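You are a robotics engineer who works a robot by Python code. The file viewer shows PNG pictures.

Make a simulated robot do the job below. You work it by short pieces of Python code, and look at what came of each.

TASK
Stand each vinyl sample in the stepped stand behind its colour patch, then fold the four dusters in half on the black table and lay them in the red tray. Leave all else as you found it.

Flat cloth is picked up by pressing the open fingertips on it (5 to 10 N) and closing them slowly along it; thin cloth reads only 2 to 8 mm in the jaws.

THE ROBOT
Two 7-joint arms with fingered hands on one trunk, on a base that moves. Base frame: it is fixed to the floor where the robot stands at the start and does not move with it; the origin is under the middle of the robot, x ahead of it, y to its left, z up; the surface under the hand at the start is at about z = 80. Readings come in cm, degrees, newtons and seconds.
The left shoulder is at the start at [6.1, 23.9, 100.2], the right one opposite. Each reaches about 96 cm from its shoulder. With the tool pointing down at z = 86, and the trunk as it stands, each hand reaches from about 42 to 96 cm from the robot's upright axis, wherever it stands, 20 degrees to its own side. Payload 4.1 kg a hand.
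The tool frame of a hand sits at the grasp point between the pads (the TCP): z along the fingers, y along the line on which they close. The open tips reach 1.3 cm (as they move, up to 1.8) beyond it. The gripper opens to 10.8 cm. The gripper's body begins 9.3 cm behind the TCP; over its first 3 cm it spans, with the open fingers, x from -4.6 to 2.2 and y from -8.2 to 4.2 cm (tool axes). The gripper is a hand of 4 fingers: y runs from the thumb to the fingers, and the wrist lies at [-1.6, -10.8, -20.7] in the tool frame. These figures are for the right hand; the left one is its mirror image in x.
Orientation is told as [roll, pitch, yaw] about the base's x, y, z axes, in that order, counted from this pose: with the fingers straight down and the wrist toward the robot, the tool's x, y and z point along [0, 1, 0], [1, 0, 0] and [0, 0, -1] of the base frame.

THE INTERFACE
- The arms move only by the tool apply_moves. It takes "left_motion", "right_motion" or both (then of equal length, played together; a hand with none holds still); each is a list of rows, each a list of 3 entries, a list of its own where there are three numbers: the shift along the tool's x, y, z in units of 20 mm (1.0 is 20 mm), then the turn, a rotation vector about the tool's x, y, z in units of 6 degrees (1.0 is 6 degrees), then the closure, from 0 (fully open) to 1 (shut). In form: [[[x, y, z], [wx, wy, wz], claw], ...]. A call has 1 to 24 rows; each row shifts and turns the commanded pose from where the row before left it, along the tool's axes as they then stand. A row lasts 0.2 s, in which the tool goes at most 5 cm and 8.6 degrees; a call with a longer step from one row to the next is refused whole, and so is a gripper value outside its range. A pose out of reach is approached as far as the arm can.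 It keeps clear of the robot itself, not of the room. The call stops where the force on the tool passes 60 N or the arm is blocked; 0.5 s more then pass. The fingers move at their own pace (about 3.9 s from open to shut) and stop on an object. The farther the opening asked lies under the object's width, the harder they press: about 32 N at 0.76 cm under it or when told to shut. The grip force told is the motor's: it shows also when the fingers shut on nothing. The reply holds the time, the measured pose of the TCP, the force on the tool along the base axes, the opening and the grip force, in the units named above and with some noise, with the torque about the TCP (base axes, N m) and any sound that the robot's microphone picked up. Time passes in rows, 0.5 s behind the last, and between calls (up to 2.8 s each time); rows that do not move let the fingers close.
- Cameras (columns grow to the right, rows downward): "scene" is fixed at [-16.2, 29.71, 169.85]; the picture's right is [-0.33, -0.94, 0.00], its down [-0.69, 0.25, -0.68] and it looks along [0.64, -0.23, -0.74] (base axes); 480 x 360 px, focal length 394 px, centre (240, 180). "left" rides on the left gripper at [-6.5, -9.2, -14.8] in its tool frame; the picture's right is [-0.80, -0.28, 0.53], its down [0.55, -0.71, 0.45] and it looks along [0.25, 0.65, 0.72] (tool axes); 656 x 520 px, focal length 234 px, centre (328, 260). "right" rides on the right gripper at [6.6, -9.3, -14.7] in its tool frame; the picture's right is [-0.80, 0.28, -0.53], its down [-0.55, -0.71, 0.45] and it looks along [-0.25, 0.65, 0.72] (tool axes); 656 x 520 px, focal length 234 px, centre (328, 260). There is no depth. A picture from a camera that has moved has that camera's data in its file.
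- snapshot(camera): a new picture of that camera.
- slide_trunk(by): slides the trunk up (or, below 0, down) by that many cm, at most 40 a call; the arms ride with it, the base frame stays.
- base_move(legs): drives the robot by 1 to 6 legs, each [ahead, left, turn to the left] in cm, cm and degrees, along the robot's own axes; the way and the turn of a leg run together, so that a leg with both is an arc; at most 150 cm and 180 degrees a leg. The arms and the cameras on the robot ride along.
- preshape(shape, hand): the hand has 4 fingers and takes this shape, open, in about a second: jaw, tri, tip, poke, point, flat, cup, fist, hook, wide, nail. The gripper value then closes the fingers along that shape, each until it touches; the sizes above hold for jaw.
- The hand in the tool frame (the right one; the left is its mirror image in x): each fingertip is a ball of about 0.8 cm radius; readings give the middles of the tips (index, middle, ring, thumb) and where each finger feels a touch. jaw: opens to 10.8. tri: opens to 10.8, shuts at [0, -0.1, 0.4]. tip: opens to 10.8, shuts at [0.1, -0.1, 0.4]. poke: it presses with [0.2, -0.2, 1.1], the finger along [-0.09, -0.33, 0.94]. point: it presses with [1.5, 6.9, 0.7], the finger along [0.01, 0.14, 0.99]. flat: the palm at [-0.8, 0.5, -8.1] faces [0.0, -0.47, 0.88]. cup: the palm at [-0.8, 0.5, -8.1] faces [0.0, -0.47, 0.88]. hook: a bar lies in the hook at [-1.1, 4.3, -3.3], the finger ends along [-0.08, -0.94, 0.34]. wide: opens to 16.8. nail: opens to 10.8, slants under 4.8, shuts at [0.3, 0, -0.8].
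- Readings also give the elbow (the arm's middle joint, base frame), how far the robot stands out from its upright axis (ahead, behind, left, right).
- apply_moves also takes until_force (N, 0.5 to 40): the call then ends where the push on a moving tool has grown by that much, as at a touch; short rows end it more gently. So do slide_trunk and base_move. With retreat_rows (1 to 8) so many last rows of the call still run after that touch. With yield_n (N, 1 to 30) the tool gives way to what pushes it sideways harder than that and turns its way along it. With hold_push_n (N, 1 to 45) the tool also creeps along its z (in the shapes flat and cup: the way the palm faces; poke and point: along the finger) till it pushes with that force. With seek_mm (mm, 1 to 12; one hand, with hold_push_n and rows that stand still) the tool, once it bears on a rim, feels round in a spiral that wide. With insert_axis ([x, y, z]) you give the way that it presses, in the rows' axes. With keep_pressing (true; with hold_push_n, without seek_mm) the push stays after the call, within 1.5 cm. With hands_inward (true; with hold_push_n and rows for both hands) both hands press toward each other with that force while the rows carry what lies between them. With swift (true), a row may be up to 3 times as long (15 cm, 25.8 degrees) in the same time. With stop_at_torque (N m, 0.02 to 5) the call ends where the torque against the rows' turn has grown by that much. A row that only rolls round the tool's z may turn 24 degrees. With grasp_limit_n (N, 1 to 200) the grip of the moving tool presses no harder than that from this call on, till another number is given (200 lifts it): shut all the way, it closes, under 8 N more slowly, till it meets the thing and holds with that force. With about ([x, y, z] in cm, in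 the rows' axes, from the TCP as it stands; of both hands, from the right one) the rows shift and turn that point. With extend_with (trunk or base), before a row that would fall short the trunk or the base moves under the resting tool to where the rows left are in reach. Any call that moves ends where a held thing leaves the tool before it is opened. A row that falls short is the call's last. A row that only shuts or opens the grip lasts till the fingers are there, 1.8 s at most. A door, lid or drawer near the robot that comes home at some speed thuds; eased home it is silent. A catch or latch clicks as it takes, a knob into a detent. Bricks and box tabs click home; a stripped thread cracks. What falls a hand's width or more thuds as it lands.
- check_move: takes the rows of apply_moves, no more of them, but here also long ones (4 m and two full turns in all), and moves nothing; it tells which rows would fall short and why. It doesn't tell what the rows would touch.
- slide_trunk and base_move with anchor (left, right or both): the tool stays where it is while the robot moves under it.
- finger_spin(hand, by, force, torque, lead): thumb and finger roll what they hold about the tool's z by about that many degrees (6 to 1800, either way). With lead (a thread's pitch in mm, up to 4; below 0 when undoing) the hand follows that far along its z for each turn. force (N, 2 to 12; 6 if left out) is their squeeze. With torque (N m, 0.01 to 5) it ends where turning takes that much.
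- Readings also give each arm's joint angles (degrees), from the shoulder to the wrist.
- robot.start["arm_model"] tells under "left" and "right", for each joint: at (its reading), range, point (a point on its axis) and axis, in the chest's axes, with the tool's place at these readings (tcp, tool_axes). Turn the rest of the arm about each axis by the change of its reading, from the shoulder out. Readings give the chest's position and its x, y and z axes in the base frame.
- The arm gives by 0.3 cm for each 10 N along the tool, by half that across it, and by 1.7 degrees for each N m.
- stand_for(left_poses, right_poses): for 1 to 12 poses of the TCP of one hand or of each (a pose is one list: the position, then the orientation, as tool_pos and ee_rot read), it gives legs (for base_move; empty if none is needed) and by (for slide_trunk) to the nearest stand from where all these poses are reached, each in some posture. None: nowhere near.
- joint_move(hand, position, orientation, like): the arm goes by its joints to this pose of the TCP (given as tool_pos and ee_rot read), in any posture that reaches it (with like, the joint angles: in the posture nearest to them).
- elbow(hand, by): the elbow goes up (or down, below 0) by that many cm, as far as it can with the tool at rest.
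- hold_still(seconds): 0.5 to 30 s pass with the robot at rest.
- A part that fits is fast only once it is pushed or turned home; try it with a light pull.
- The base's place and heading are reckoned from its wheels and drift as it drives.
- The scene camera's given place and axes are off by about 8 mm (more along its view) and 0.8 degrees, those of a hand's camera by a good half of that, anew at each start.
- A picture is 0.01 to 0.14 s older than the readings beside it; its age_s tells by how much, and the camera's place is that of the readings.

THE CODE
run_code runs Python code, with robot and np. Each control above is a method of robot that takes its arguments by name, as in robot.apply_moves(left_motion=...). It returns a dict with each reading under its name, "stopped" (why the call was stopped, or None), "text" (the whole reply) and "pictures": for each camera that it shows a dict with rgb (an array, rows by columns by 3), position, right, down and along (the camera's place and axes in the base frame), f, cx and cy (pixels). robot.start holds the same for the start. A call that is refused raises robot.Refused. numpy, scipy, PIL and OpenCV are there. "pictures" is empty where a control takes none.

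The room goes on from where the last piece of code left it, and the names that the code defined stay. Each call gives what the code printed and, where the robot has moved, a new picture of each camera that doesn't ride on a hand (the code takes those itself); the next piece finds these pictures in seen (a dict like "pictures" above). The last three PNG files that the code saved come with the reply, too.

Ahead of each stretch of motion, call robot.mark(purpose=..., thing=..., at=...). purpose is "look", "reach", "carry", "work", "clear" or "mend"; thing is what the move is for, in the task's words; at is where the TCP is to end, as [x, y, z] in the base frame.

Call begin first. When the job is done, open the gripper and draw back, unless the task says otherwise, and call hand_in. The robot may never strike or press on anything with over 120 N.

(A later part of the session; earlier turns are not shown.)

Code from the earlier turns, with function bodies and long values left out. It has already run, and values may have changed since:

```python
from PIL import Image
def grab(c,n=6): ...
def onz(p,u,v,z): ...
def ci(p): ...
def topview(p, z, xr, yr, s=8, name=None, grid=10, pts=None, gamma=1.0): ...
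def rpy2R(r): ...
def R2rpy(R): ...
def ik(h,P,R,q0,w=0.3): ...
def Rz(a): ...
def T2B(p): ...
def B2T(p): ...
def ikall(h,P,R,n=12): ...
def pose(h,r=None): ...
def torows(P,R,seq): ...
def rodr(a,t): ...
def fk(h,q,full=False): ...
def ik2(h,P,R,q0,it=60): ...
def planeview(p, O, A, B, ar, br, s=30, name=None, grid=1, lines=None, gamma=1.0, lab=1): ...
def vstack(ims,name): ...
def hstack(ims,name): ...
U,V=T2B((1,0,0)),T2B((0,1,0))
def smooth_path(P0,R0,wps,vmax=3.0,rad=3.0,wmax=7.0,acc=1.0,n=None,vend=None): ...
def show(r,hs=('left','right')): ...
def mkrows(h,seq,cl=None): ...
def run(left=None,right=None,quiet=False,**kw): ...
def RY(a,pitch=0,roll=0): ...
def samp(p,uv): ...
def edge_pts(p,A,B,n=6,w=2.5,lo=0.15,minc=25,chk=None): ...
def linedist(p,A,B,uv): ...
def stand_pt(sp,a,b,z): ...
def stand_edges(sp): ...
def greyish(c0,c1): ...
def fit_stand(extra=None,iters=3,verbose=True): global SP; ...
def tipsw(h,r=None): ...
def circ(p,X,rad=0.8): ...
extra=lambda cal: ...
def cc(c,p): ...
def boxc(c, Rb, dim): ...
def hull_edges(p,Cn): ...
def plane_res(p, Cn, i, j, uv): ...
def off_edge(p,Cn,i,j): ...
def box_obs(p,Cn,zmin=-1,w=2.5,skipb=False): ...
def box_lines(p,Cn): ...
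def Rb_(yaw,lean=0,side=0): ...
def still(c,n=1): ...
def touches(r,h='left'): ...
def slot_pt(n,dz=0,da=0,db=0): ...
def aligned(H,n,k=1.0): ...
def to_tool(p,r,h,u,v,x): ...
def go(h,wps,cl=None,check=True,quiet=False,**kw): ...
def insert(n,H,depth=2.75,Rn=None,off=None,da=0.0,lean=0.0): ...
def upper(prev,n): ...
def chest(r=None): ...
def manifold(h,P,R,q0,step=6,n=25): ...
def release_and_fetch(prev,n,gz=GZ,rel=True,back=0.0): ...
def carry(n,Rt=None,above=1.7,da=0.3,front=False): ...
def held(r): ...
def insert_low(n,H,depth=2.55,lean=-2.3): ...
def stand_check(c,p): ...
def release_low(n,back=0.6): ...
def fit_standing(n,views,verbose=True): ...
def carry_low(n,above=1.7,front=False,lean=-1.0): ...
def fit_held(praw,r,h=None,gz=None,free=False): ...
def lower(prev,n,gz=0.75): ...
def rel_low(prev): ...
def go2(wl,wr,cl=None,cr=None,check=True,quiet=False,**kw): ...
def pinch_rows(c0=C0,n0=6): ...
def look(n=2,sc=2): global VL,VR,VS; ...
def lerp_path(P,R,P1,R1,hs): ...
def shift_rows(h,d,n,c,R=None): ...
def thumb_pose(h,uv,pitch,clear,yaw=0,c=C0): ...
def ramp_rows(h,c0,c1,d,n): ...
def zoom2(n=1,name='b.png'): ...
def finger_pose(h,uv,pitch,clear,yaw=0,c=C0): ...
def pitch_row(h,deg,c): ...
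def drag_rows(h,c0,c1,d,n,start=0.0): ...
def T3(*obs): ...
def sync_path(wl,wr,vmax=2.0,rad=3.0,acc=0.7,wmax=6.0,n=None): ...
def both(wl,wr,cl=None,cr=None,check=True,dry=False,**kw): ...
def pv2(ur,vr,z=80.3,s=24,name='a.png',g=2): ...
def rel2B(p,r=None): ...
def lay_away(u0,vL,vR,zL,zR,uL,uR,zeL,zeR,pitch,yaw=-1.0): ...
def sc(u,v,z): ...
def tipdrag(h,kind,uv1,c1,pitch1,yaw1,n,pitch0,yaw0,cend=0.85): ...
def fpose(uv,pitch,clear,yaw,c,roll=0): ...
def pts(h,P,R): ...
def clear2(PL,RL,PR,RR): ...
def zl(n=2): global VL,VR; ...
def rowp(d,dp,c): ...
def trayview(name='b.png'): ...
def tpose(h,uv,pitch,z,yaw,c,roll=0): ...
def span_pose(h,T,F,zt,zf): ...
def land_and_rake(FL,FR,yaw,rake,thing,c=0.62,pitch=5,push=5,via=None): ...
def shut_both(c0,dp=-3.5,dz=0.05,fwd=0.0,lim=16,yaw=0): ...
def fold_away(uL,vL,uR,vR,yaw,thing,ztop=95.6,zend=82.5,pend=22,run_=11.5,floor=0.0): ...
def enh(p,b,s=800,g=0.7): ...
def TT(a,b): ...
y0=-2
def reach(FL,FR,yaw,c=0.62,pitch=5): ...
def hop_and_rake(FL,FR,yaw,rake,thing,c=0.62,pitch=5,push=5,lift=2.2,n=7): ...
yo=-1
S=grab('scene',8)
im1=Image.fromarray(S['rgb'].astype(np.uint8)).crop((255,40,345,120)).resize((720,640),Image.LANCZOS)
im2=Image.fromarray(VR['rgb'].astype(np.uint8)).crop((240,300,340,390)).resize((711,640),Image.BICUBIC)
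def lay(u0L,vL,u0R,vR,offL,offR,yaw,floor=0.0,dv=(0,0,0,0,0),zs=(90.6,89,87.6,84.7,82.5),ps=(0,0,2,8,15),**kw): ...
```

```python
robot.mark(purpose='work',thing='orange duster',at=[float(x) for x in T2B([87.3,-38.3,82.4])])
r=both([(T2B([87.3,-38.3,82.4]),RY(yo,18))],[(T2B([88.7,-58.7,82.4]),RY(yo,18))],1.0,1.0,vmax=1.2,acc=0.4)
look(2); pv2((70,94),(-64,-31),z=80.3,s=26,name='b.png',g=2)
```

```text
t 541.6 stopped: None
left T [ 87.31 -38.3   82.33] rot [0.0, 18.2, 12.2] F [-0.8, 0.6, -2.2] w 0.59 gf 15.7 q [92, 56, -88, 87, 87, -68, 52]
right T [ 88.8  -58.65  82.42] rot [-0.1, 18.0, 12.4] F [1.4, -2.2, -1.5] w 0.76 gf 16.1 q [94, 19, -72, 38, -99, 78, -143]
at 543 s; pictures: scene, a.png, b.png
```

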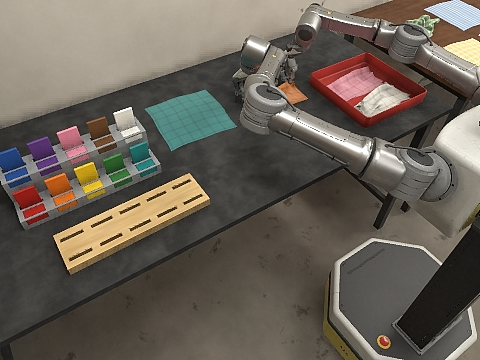

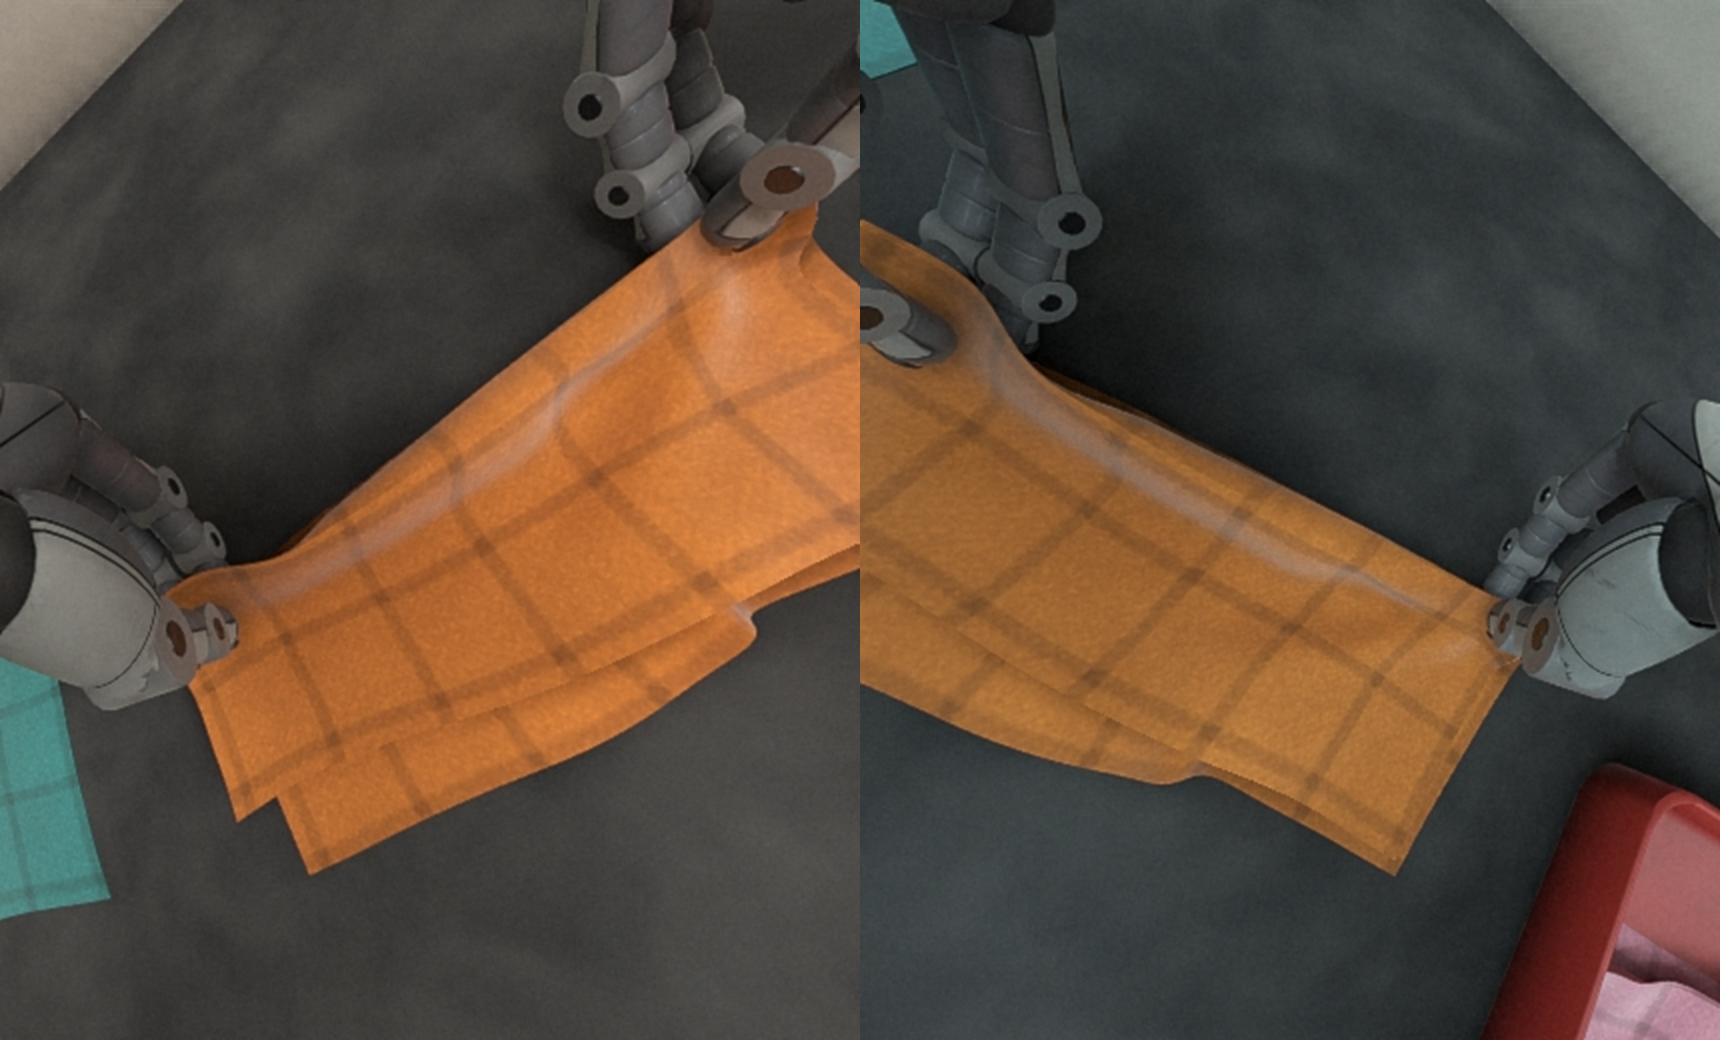

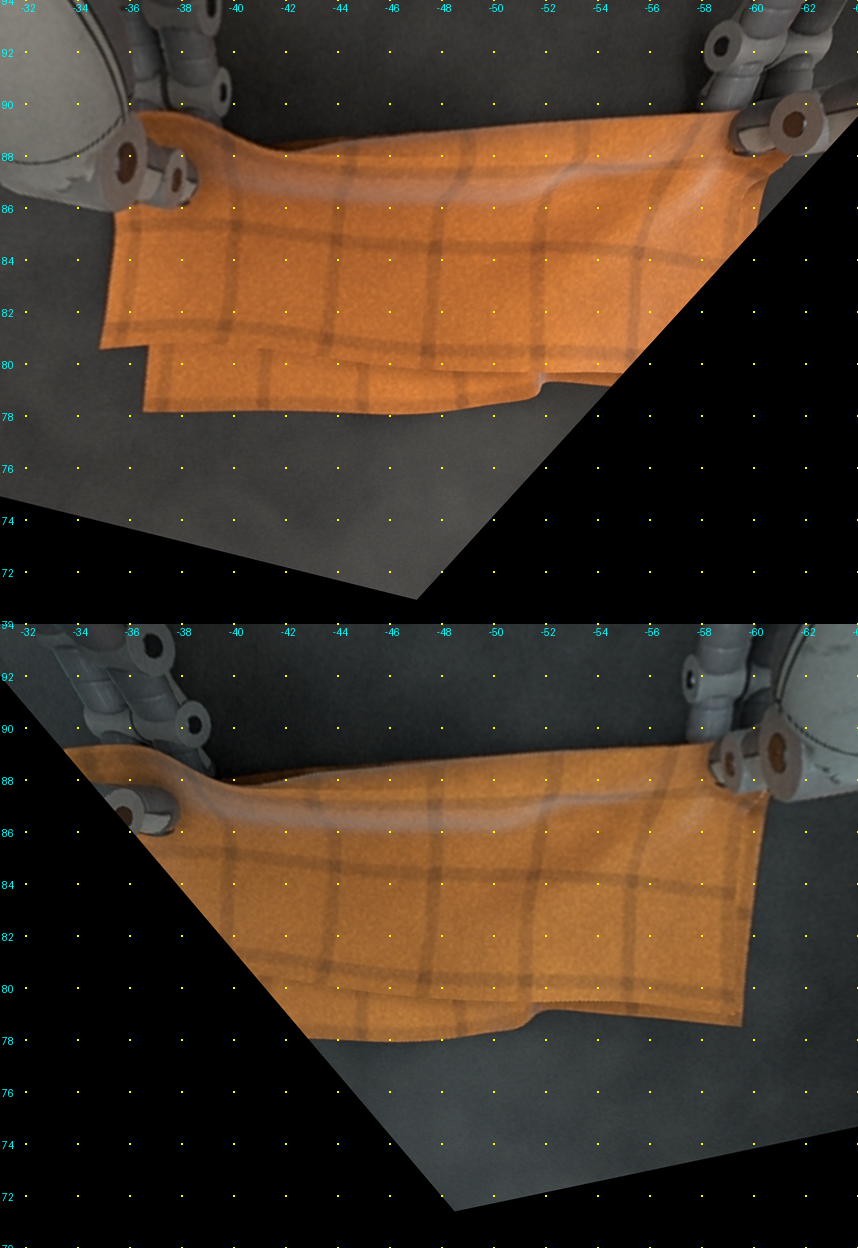

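```python
robot.mark(purpose='carry',thing='orange duster',at=[float(x) for x in T2B([78.4,-70.6,83.9])])
wl=[(T2B([83.5,-38.5,91]),RY(yo,5)),(T2B([78,-41,98.5]),RY(yo,0)),(T2B([68.0,-70.6,98]),RY(y0,0)),(T2B([67.6,-70.6,93.2]),RY(y0,0))]
wr=[(T2B([84.5,-58.8,91]),RY(yo,5)),(T2B([79,-61.3,98.5]),RY(yo,0)),(T2B([69.8,-90.8,98]),RY(y0,0)),(T2B([69.8,-90.8,93.2]),RY(y0,0))]
both(wl,wr,1.0,1.0,vmax=2.8,acc=0.55,rad=[4,4,2],dry=True)
r=both(wl,wr,1.0,1.0,vmax=2.8,acc=0.55,rad=[4,4,2])
look(2)
```

```text
24 every row is in reach
left fingertips at the last pose, as now bent (base frame): [[83.4, -53.8, 92.8], [82.9, -51.9, 92.8], [81.0, -50.6, 100.3], [81.6, -53.4, 93.0]]
right fingertips at the last pose, as now bent (base frame): [[89.6, -71.3, 92.8], [89.7, -73.1, 93.0], [88.9, -75.1, 100.3], [88.3, -72.2, 93.1]]
t 548.8 stopped: None
left T [ 67.68 -70.57  93.22] rot [-0.3, 0.2, 11.5] F [-0.3, 0.3, -2.4] w 0.59 gf 15.7 q [112, 35, -85, 119, 74, -84, 110]
right T [ 69.68 -90.8   93.11] rot [0.2, 0.1, 11.3] F [-1.6, -0.7, -1.8] w 0.76 gf 15.6 q [85, 86, -65, 111, -99, 72, -130]
at 550 s; pictures: scene, a.png
```

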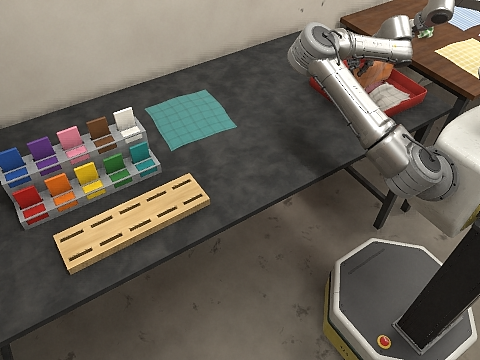

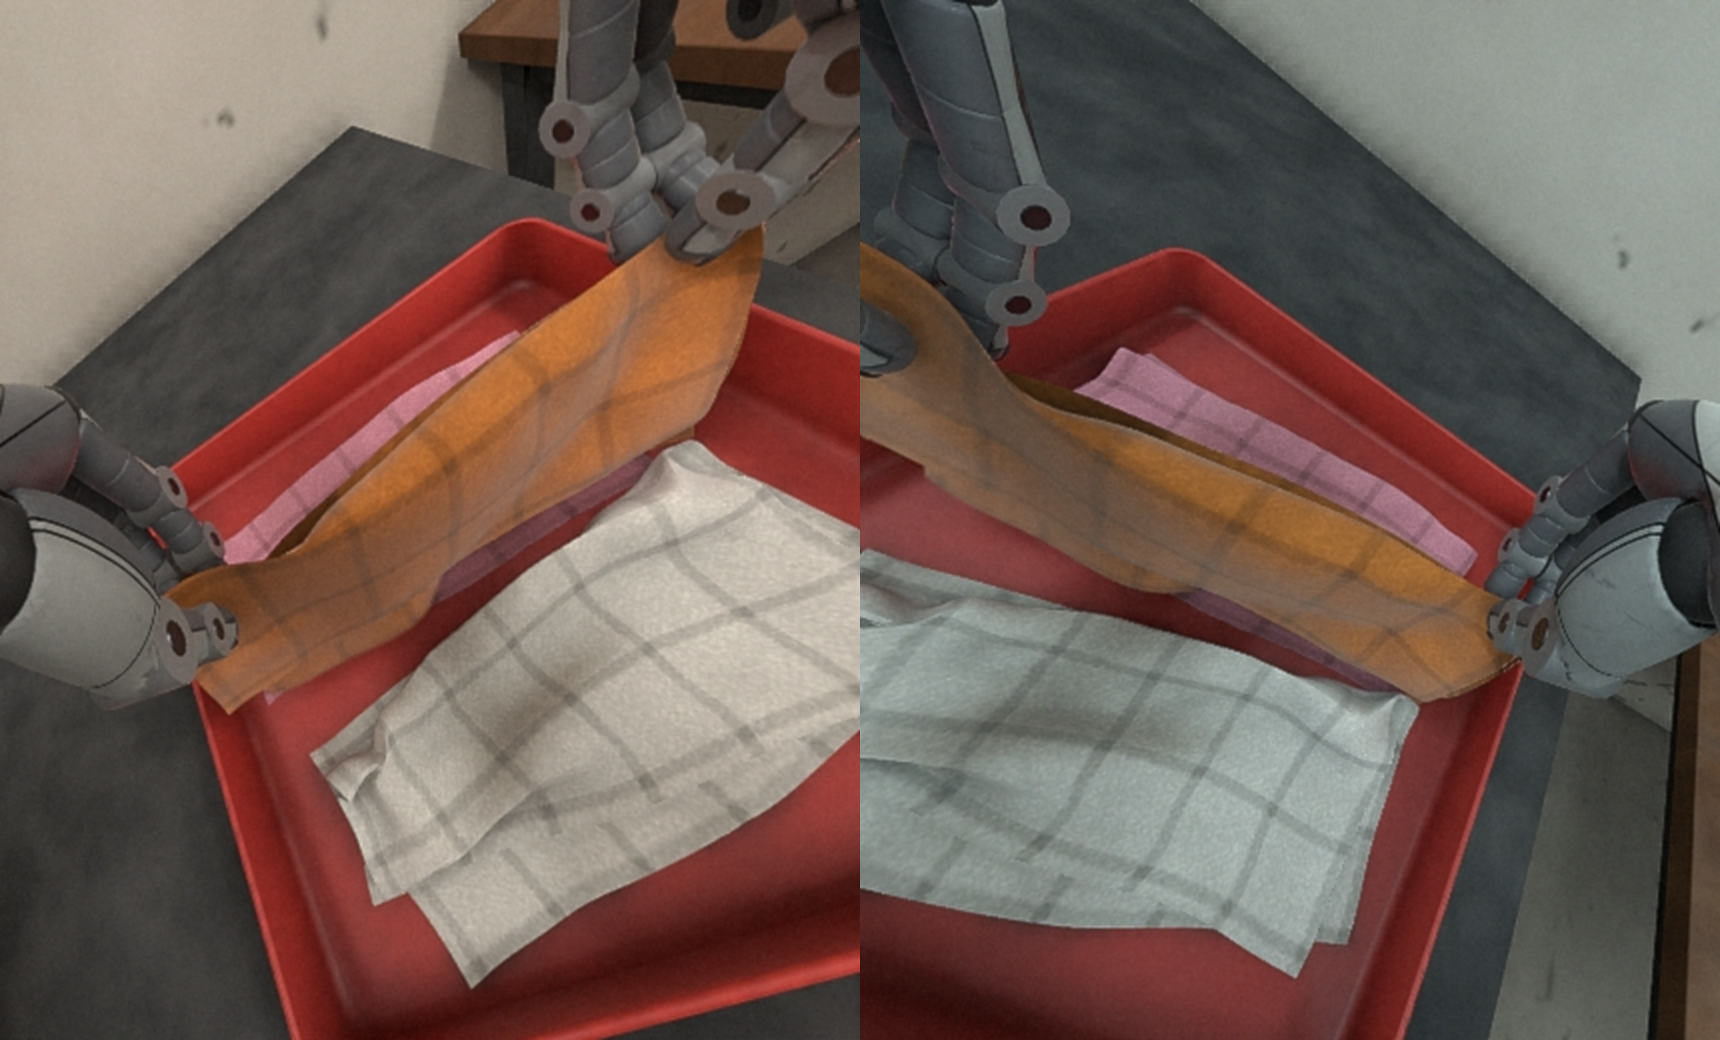

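```python
print('NR',TT((706,418),(1420,702)));print('FL',TT((265,693),(925,476)));print('mid',TT((410,630),(1130,590)))
print('white corner',TT((694,440),(1417,706)))
print('pink fold R',TT((516,331),(1476,553)))
```

```text
NR (array([ 67.4 , -90.77,  85.08]), [array([0.5, 0.2]), array([ 0.1, -0.4])])
FL (array([ 67.57, -68.25,  83.35]), [array([1.8, 1.6]), array([ 1.2, -2.9])])
mid (array([ 67.38, -76.34,  81.33]), [array([0.7, 0.6]), array([ 0.4, -0.9])])
white corner (array([ 68.08, -91.62,  81.94]), [array([0.2, 0.1]), array([ 0. , -0.1])])
pink fold R (array([ 77.87, -90.88,  83.83]), [array([0.1, 0.1]), array([ 0. , -0.1])])
at 550 s; pictures: none, as the robot has not moved
```

```python
wl=[(T2B([69.4,-70.6,91.7]),RY(y0,0)),(T2B([75.3,-70.6,86.5]),RY(y0,5)),(T2B([78.5,-70.6,83.8]),RY(y0,14))]
wr=[(T2B([71.4,-90.8,91.9]),RY(y0,0)),(T2B([76.8,-90.8,86.8]),RY(y0,3)),(T2B([79.5,-90.8,84.1]),RY(y0,8))]
r=both(wl,wr,1.0,1.0,vmax=1.2,acc=0.4,rad=1.5)
print(touches(r,'left'),touches(r,'right'))
look(2); pv2((62,86),(-98,-62),z=81.4,s=26,name='b.png',g=2)
```

```text
t 556.5 stopped: None
left T [ 78.49 -70.55  83.83] rot [0.1, 13.6, 11.1] F [-0.2, 0.4, 0.1] w 0.63 gf 16.3 q [102, 27, -88, 91, 80, -74, 87]
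right T [ 79.51 -90.79  84.12] rot [0.1, 7.8, 11.5] F [-1.4, -0.7, -1.5] w 0.76 gf 16.1 q [80, 71, -71, 89, -100, 68, -141]
[] []
at 558 s; pictures: scene, a.png, b.png
```

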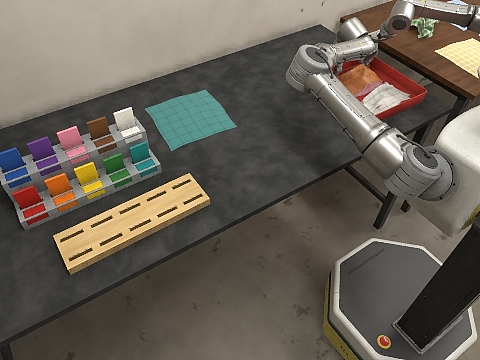

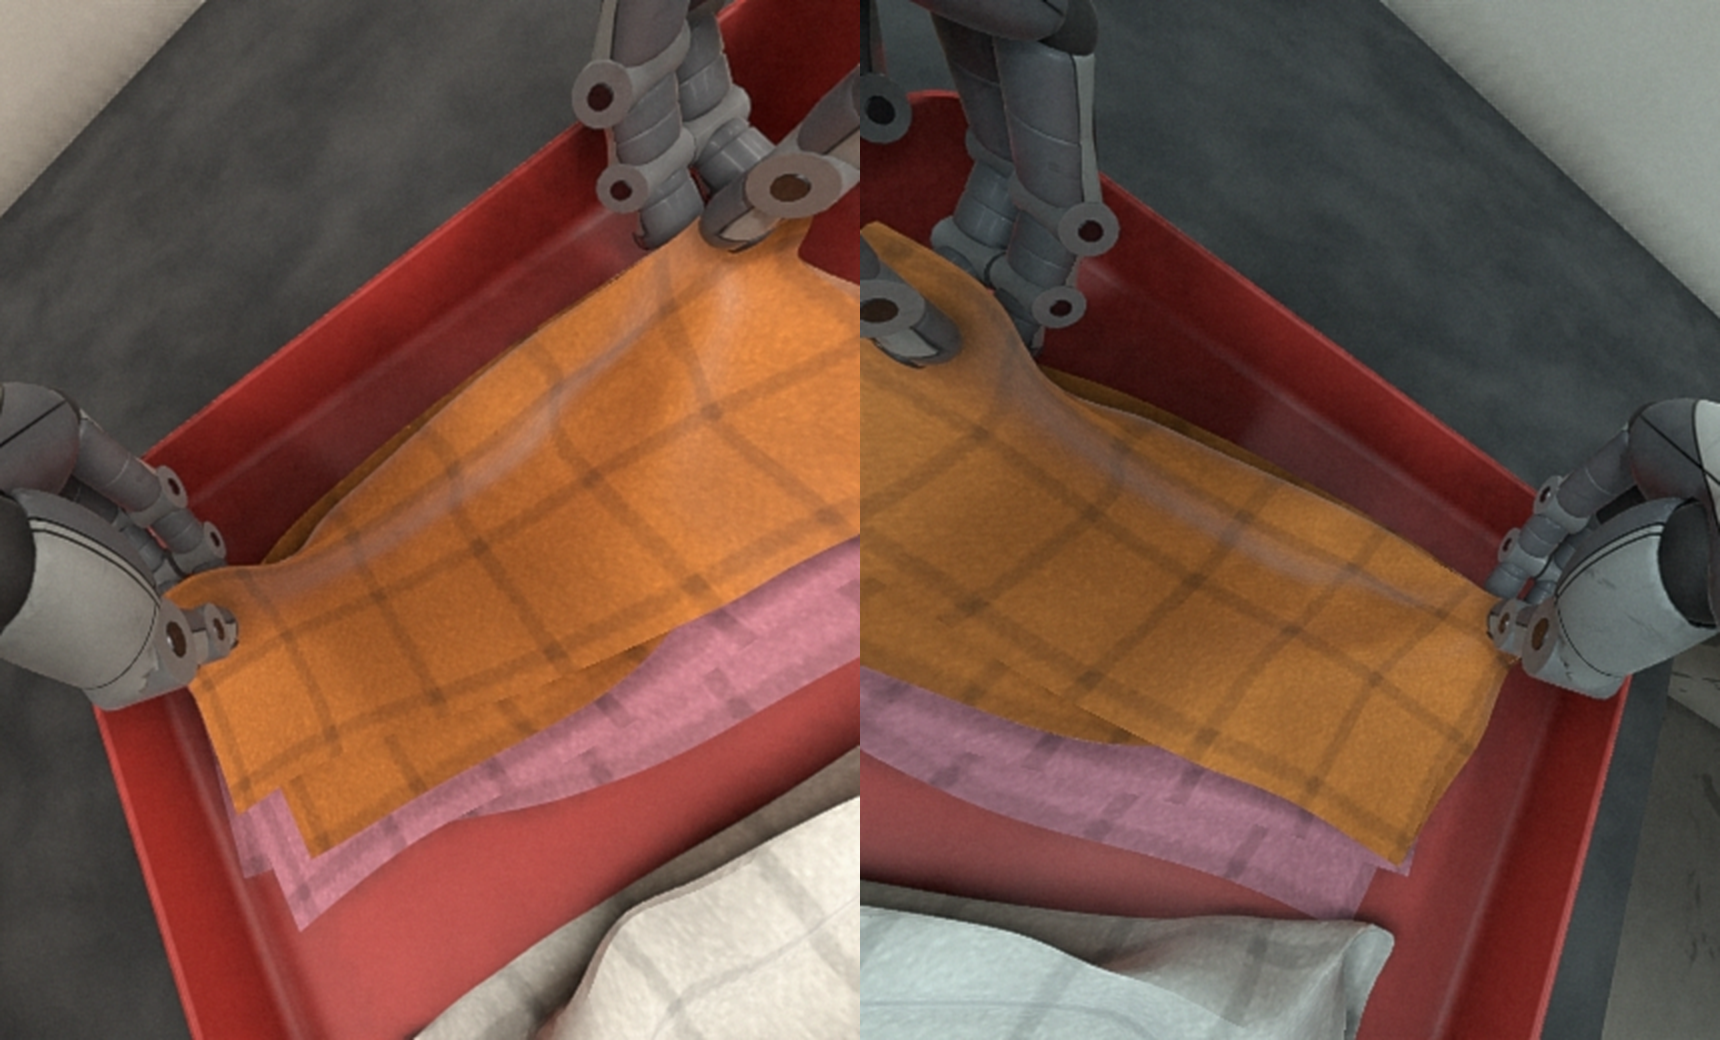

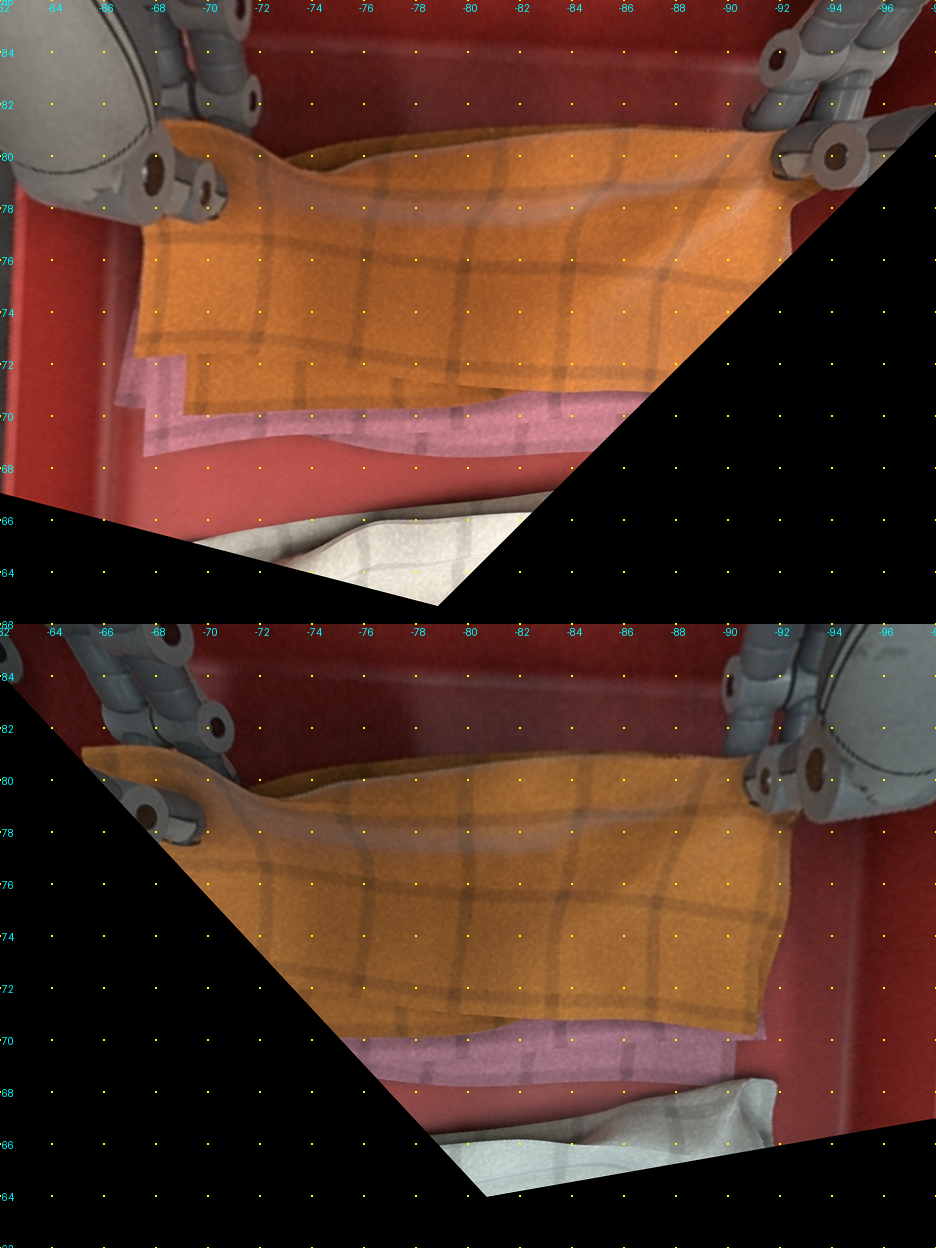

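```python
P_=grab('right',8)
g=lambda a:Image.fromarray((255*(np.clip(a,0,255)/255)**.7).astype(np.uint8))
g(P_['rgb']).crop((130,310,350,460)).resize((1540,1050),Image.BICUBIC).save('b.png')
```

```text
at 561 s; pictures: b.png
```

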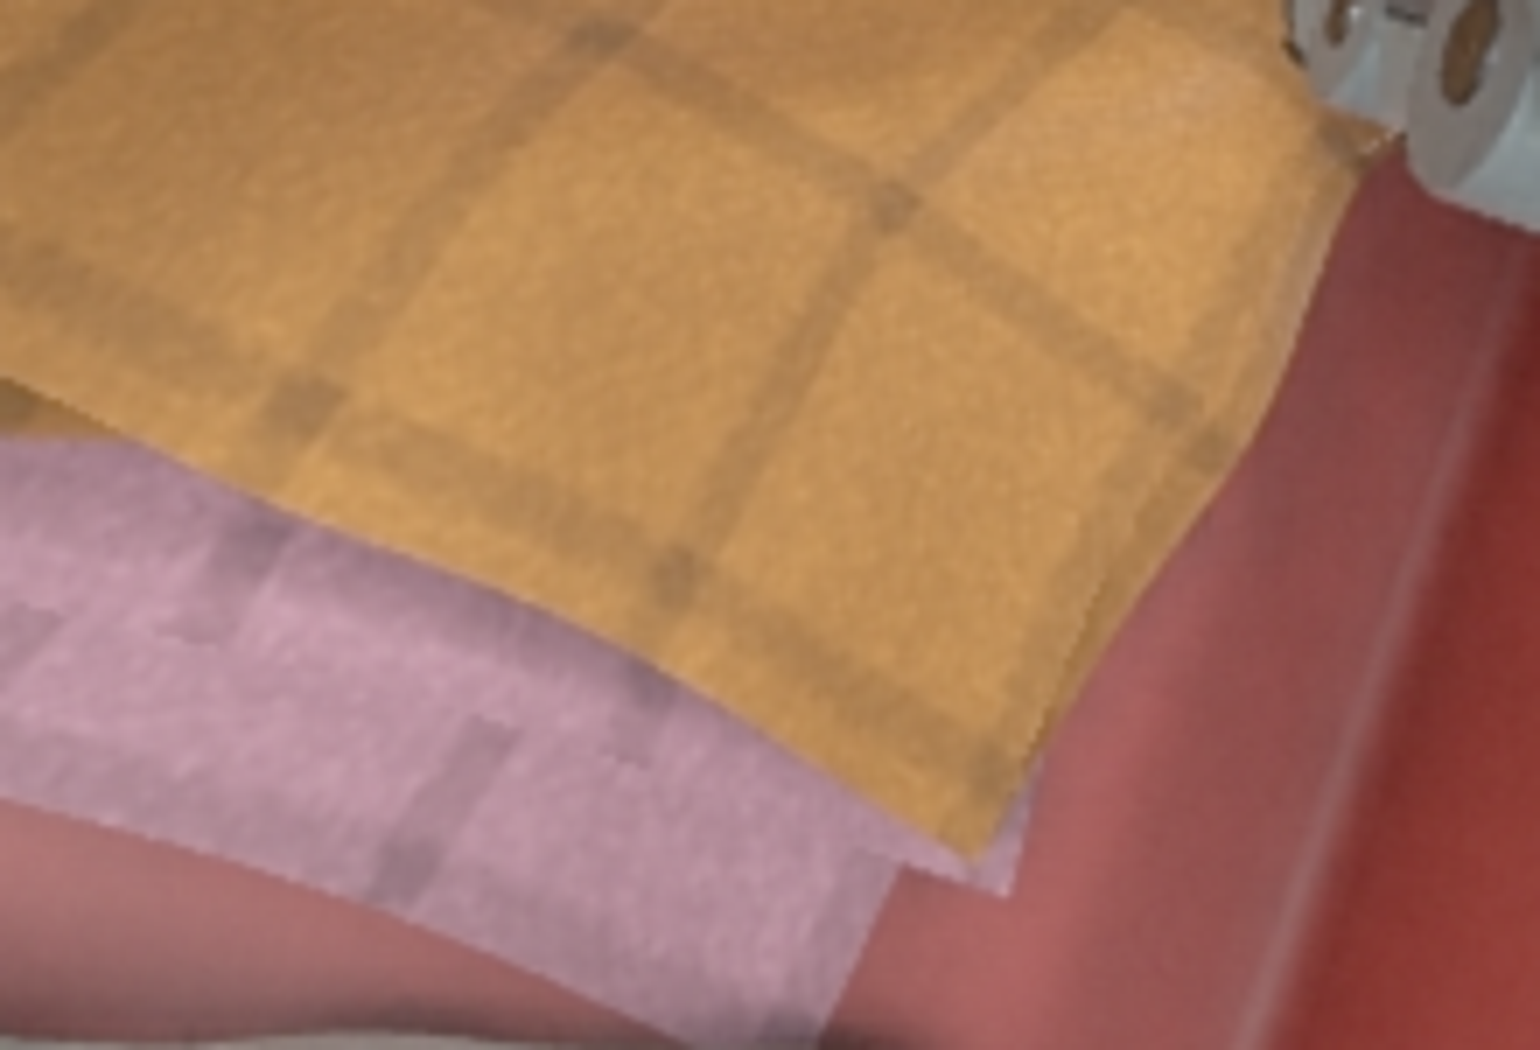

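```python
def release(back=(0.3,0.7),up=0.9,fw=(2.0,0.0),rise=9.0,c1=0.76,c2=0.62):
    rows={}
    for h,bk,f in zip(('left','right'),back,fw):
        R=pose(h)[1]
        a=ramp_rows(h,1.0,c1,-bk*U+np.array([0,0,up]),5)
        w=np.array([0.6,1.1,1.6,1.9,1.9,1.4,0.7]); w/=w.sum()
        wf=np.array([0.15,0.45,0.3,0.1,0,0,0])
        a+=[[list(map(float,R.T@(np.array([0,0,rise])*x+f*U*y)/2)),[0,0,0],float(c)] for x,y,c in zip(w,wf,np.linspace(c1-0.03,c2,7))]
        rows[h]=a
    return run(left=rows['left'],right=rows['right'])
robot.mark(purpose='clear',thing='orange duster',at=[float(x) for x in T2B([80,-70.6,93.7])])
r=release()
look(3); pv2((52,86),(-98,-62),z=81.4,s=22,name='b.png',g=2)
```

```text
t 564.3 stopped: None
left T [ 80.26 -70.61  93.72] rot [0.1, 13.6, 11.1] F [0.3, 0.4, -0.6] w 3.96 gf 0.1 q [108, 28, -83, 83, 88, -80, 78]
right T [ 78.94 -90.79  94.04] rot [0.1, 7.8, 11.5] F [0.0, -0.4, -1.7] w 4.06 gf 0.0 q [89, 72, -69, 86, -94, 77, -144]
at 564 s; pictures: scene, a.png, b.png
```

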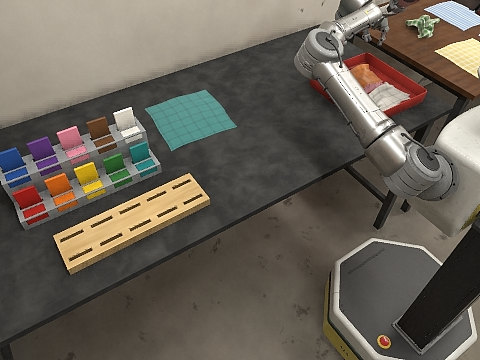

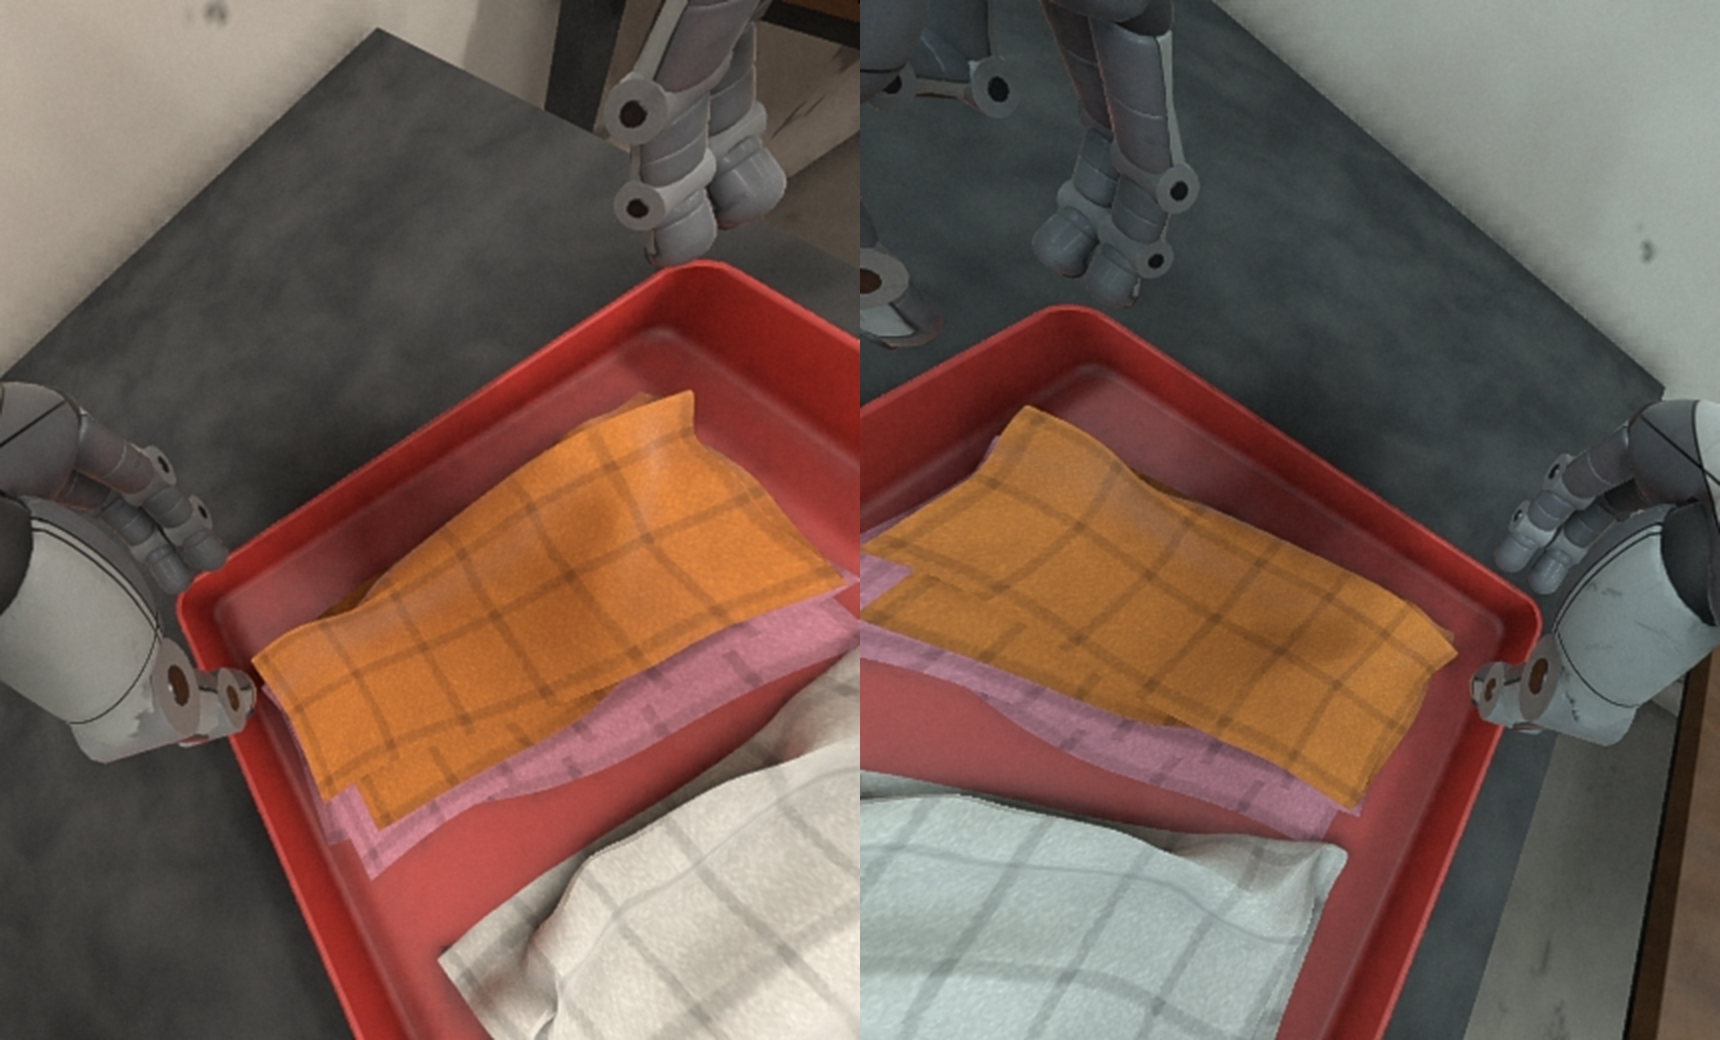

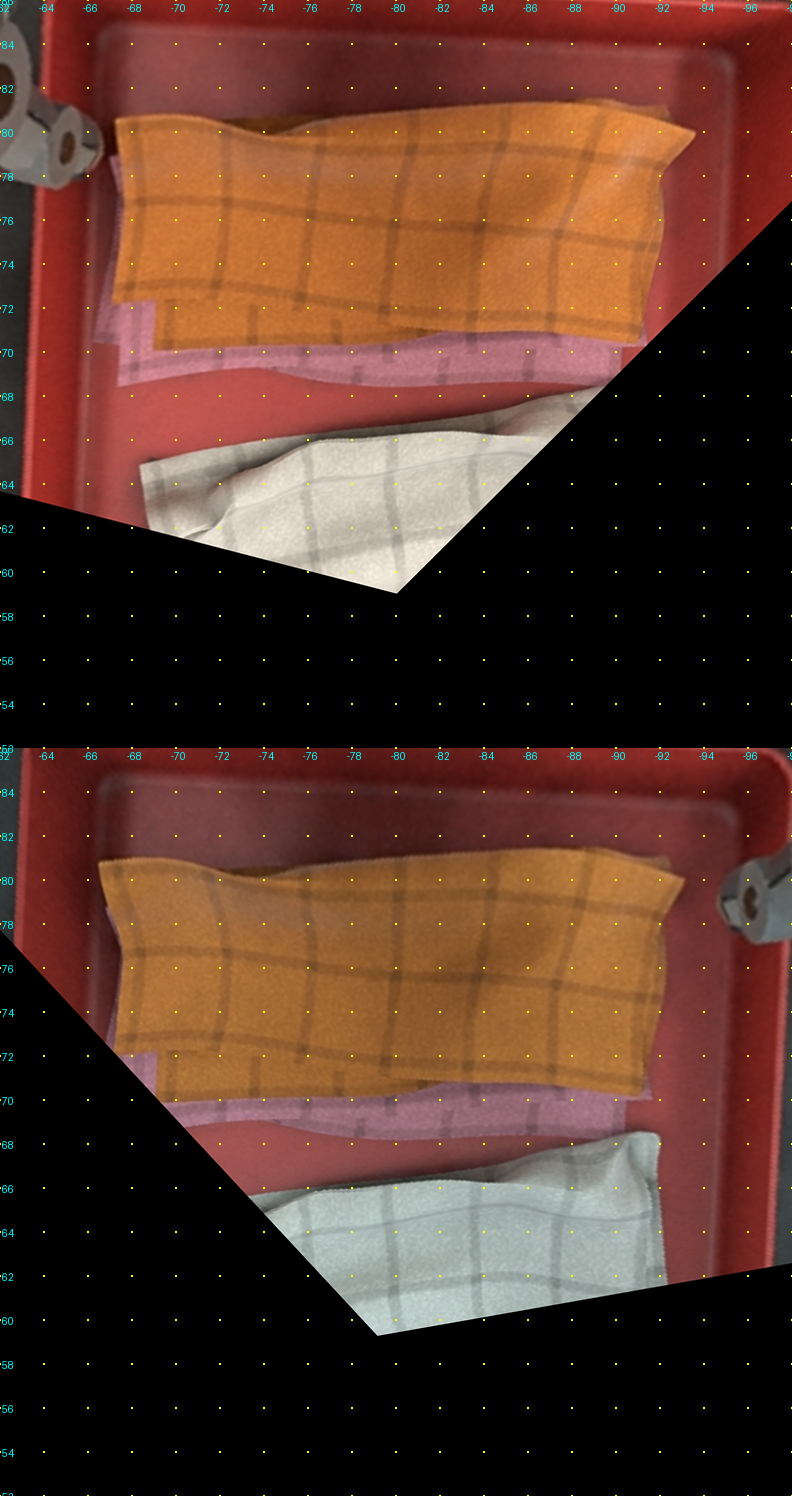

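```python
print('fold R',TT((692,390),(1457,653)));print('fold R2',TT((645,393),(1454,633)));print('fold L',TT((252,660),(1029,405)))
print('stripe x',TT((535,507),(1333,605)),TT((465,553),(1265,566)),TT((402,600),(1186,530)),TT((607,455),(1398,640)))
print('mid stripe',TT((573,577),(1302,657)),TT((430,648),(1155,577)),TT((648,540),(1361,688)))
print('corners',TT((325,801),(850,552)),TT((843,581),(1357,809)))
print('white',TT((590,860),(965,797)))
```

```text
fold R (array([ 79.52, -92.46,  83.35]), [array([0.2, 0.7]), array([ 0.4, -0.4])])
fold R2 (array([ 81.03, -92.27,  81.56]), [array([-0. , -0.1]), array([-0.,  0.])])
fold L (array([ 79.92, -68.29,  84.35]), [array([0. , 0.2]), array([ 0.3, -0.1])])
stripe x (array([ 79.08, -84.81,  81.75]), [array([0.4, 1.1]), array([ 0.9, -0.7])]) (array([ 78.87, -80.62,  82.95]), [array([0.2, 0.6]), array([ 0.5, -0.4])]) (array([ 78.43, -76.7 ,  83.75]), [array([0.2, 0.8]), array([ 0.8, -0.5])]) (array([ 79.55, -89.52,  80.08]), [array([0.7, 1.8]), array([ 1.2, -1.1])])
mid stripe (array([ 75.92, -84.79,  78.43]), [array([-0.7, -3. ]), array([-2.5,  1.6])]) (array([ 76.11, -76.41,  81.28]), [array([-0.1, -0.5]), array([-0.5,  0.3])]) (array([ 75.76, -88.89,  77.95]), [array([-0.9, -4.2]), array([-3.2,  2.2])])
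corners (array([ 72.05, -66.93,  80.92]), [array([0.3, 2.1]), array([ 3.7, -1.1])]) (array([ 70.25, -91.79,  79.76]), [array([0.1, 0.2]), array([ 0.1, -0.1])])
white (array([ 65.7 , -76.45,  80.74]), [array([-0.1, -0.2]), array([-0.2,  0.1])])
at 564 s; pictures: none, as the robot has not moved
```

```python
def camat(h,Vc,PT,rpy):
    P0,R0=pose(h); P1=T2B(PT); R1=rpy2R(rpy); M=R1@R0.T
    q=dict(Vc); q['position']=P1+M@(np.array(Vc['position'])-P0)
    for k in('right','down','along'): q[k]=M@np.array(Vc[k])
    return q
cl_=camat('left',VL,[67.68,-70.57,93.22],[-0.3,0.2,11.5]); cr_=camat('right',VR,[69.68,-90.8,93.11],[0.2,0.1,11.3])
for nm,px,z in [('top NL',(375,905),80.7),('bottom FL',(472,988),80.55),('fold L',(310,753),81),('Z tip',(346,800),81.3),('Z2',(385,708),81.5),('bot left edge',(408,892),80.55)]:
    print(nm,B2T(onz(cl_,226+px[0]/2,px[1]/2,z)).round(1))
for nm,px,z in [('top NR',(1349,944),80.6),('bottom FR',(1297,977),80.6),('fold R',(1417,706),81.9)]:
    print(nm,B2T(onz(cr_,(px[0]-860)/2,px[1]/2,z)).round(1))
```

```text
top NL [ 58.1 -68.   80.7]
bottom FL [ 54.8 -70.2  80.5]
fold L [ 64.7 -68.3  81. ]
Z tip [ 62.1 -69.   81.3]
Z2 [ 64.7 -73.   81.5]
bot left edge [ 58.1 -69.6  80.5]
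top NR [ 57.9 -93.2  80.6]
bottom FR [ 56.5 -91.5  80.6]
fold R [ 68.1 -91.6  81.9]
at 564 s; pictures: none, as the robot has not moved
```

```python
robot.mark(purpose='mend',thing='white duster',at=[float(x) for x in T2B([62,-71,82])])
wl=[(T2B([66,-70.8,92]),RY(y0,4)),(T2B([62,-70.8,87.5]),RY(y0,2))]
wr=[(T2B([67,-92,93]),RY(y0,2)),(T2B([63.5,-92.5,90.5]),RY(y0,0))]
print(clear2(*wl[-1],*wr[-1]))
both(wl,wr,0.66,0.66,vmax=2.5,acc=0.7,rad=4,dry=True)
r=both(wl,wr,0.66,0.66,vmax=2.5,acc=0.7,rad=4)
look(3); pv2((52,72),(-96,-64),z=81,s=30,name='b.png',g=2)
```

```text
(3.4, 'cam', 'cam')
12 every row is in reach
left fingertips at the last pose, as now bent (base frame): [[79.5, -55.0, 87.0], [79.1, -53.2, 87.0], [75.6, -52.1, 93.6], [73.7, -55.0, 87.3]]
right fingertips at the last pose, as now bent (base frame): [[85.5, -73.9, 90.2], [85.9, -75.7, 90.2], [82.7, -78.2, 96.6], [80.2, -76.1, 90.3]]
t 567.0 stopped: None
left T [ 61.97 -70.76  87.53] rot [0.3, 2.3, 11.3] F [0.9, -0.1, -1.1] w 3.66 gf 0.0 q [110, 32, -88, 127, 72, -85, 120]
right T [ 63.4  -92.49  90.54] rot [-0.3, 0.5, 11.1] F [-0.2, -0.4, -1.8] w 3.63 gf 0.1 q [82, 94, -66, 122, -99, 69, -126]
at 567 s; pictures: scene, a.png, b.png
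```

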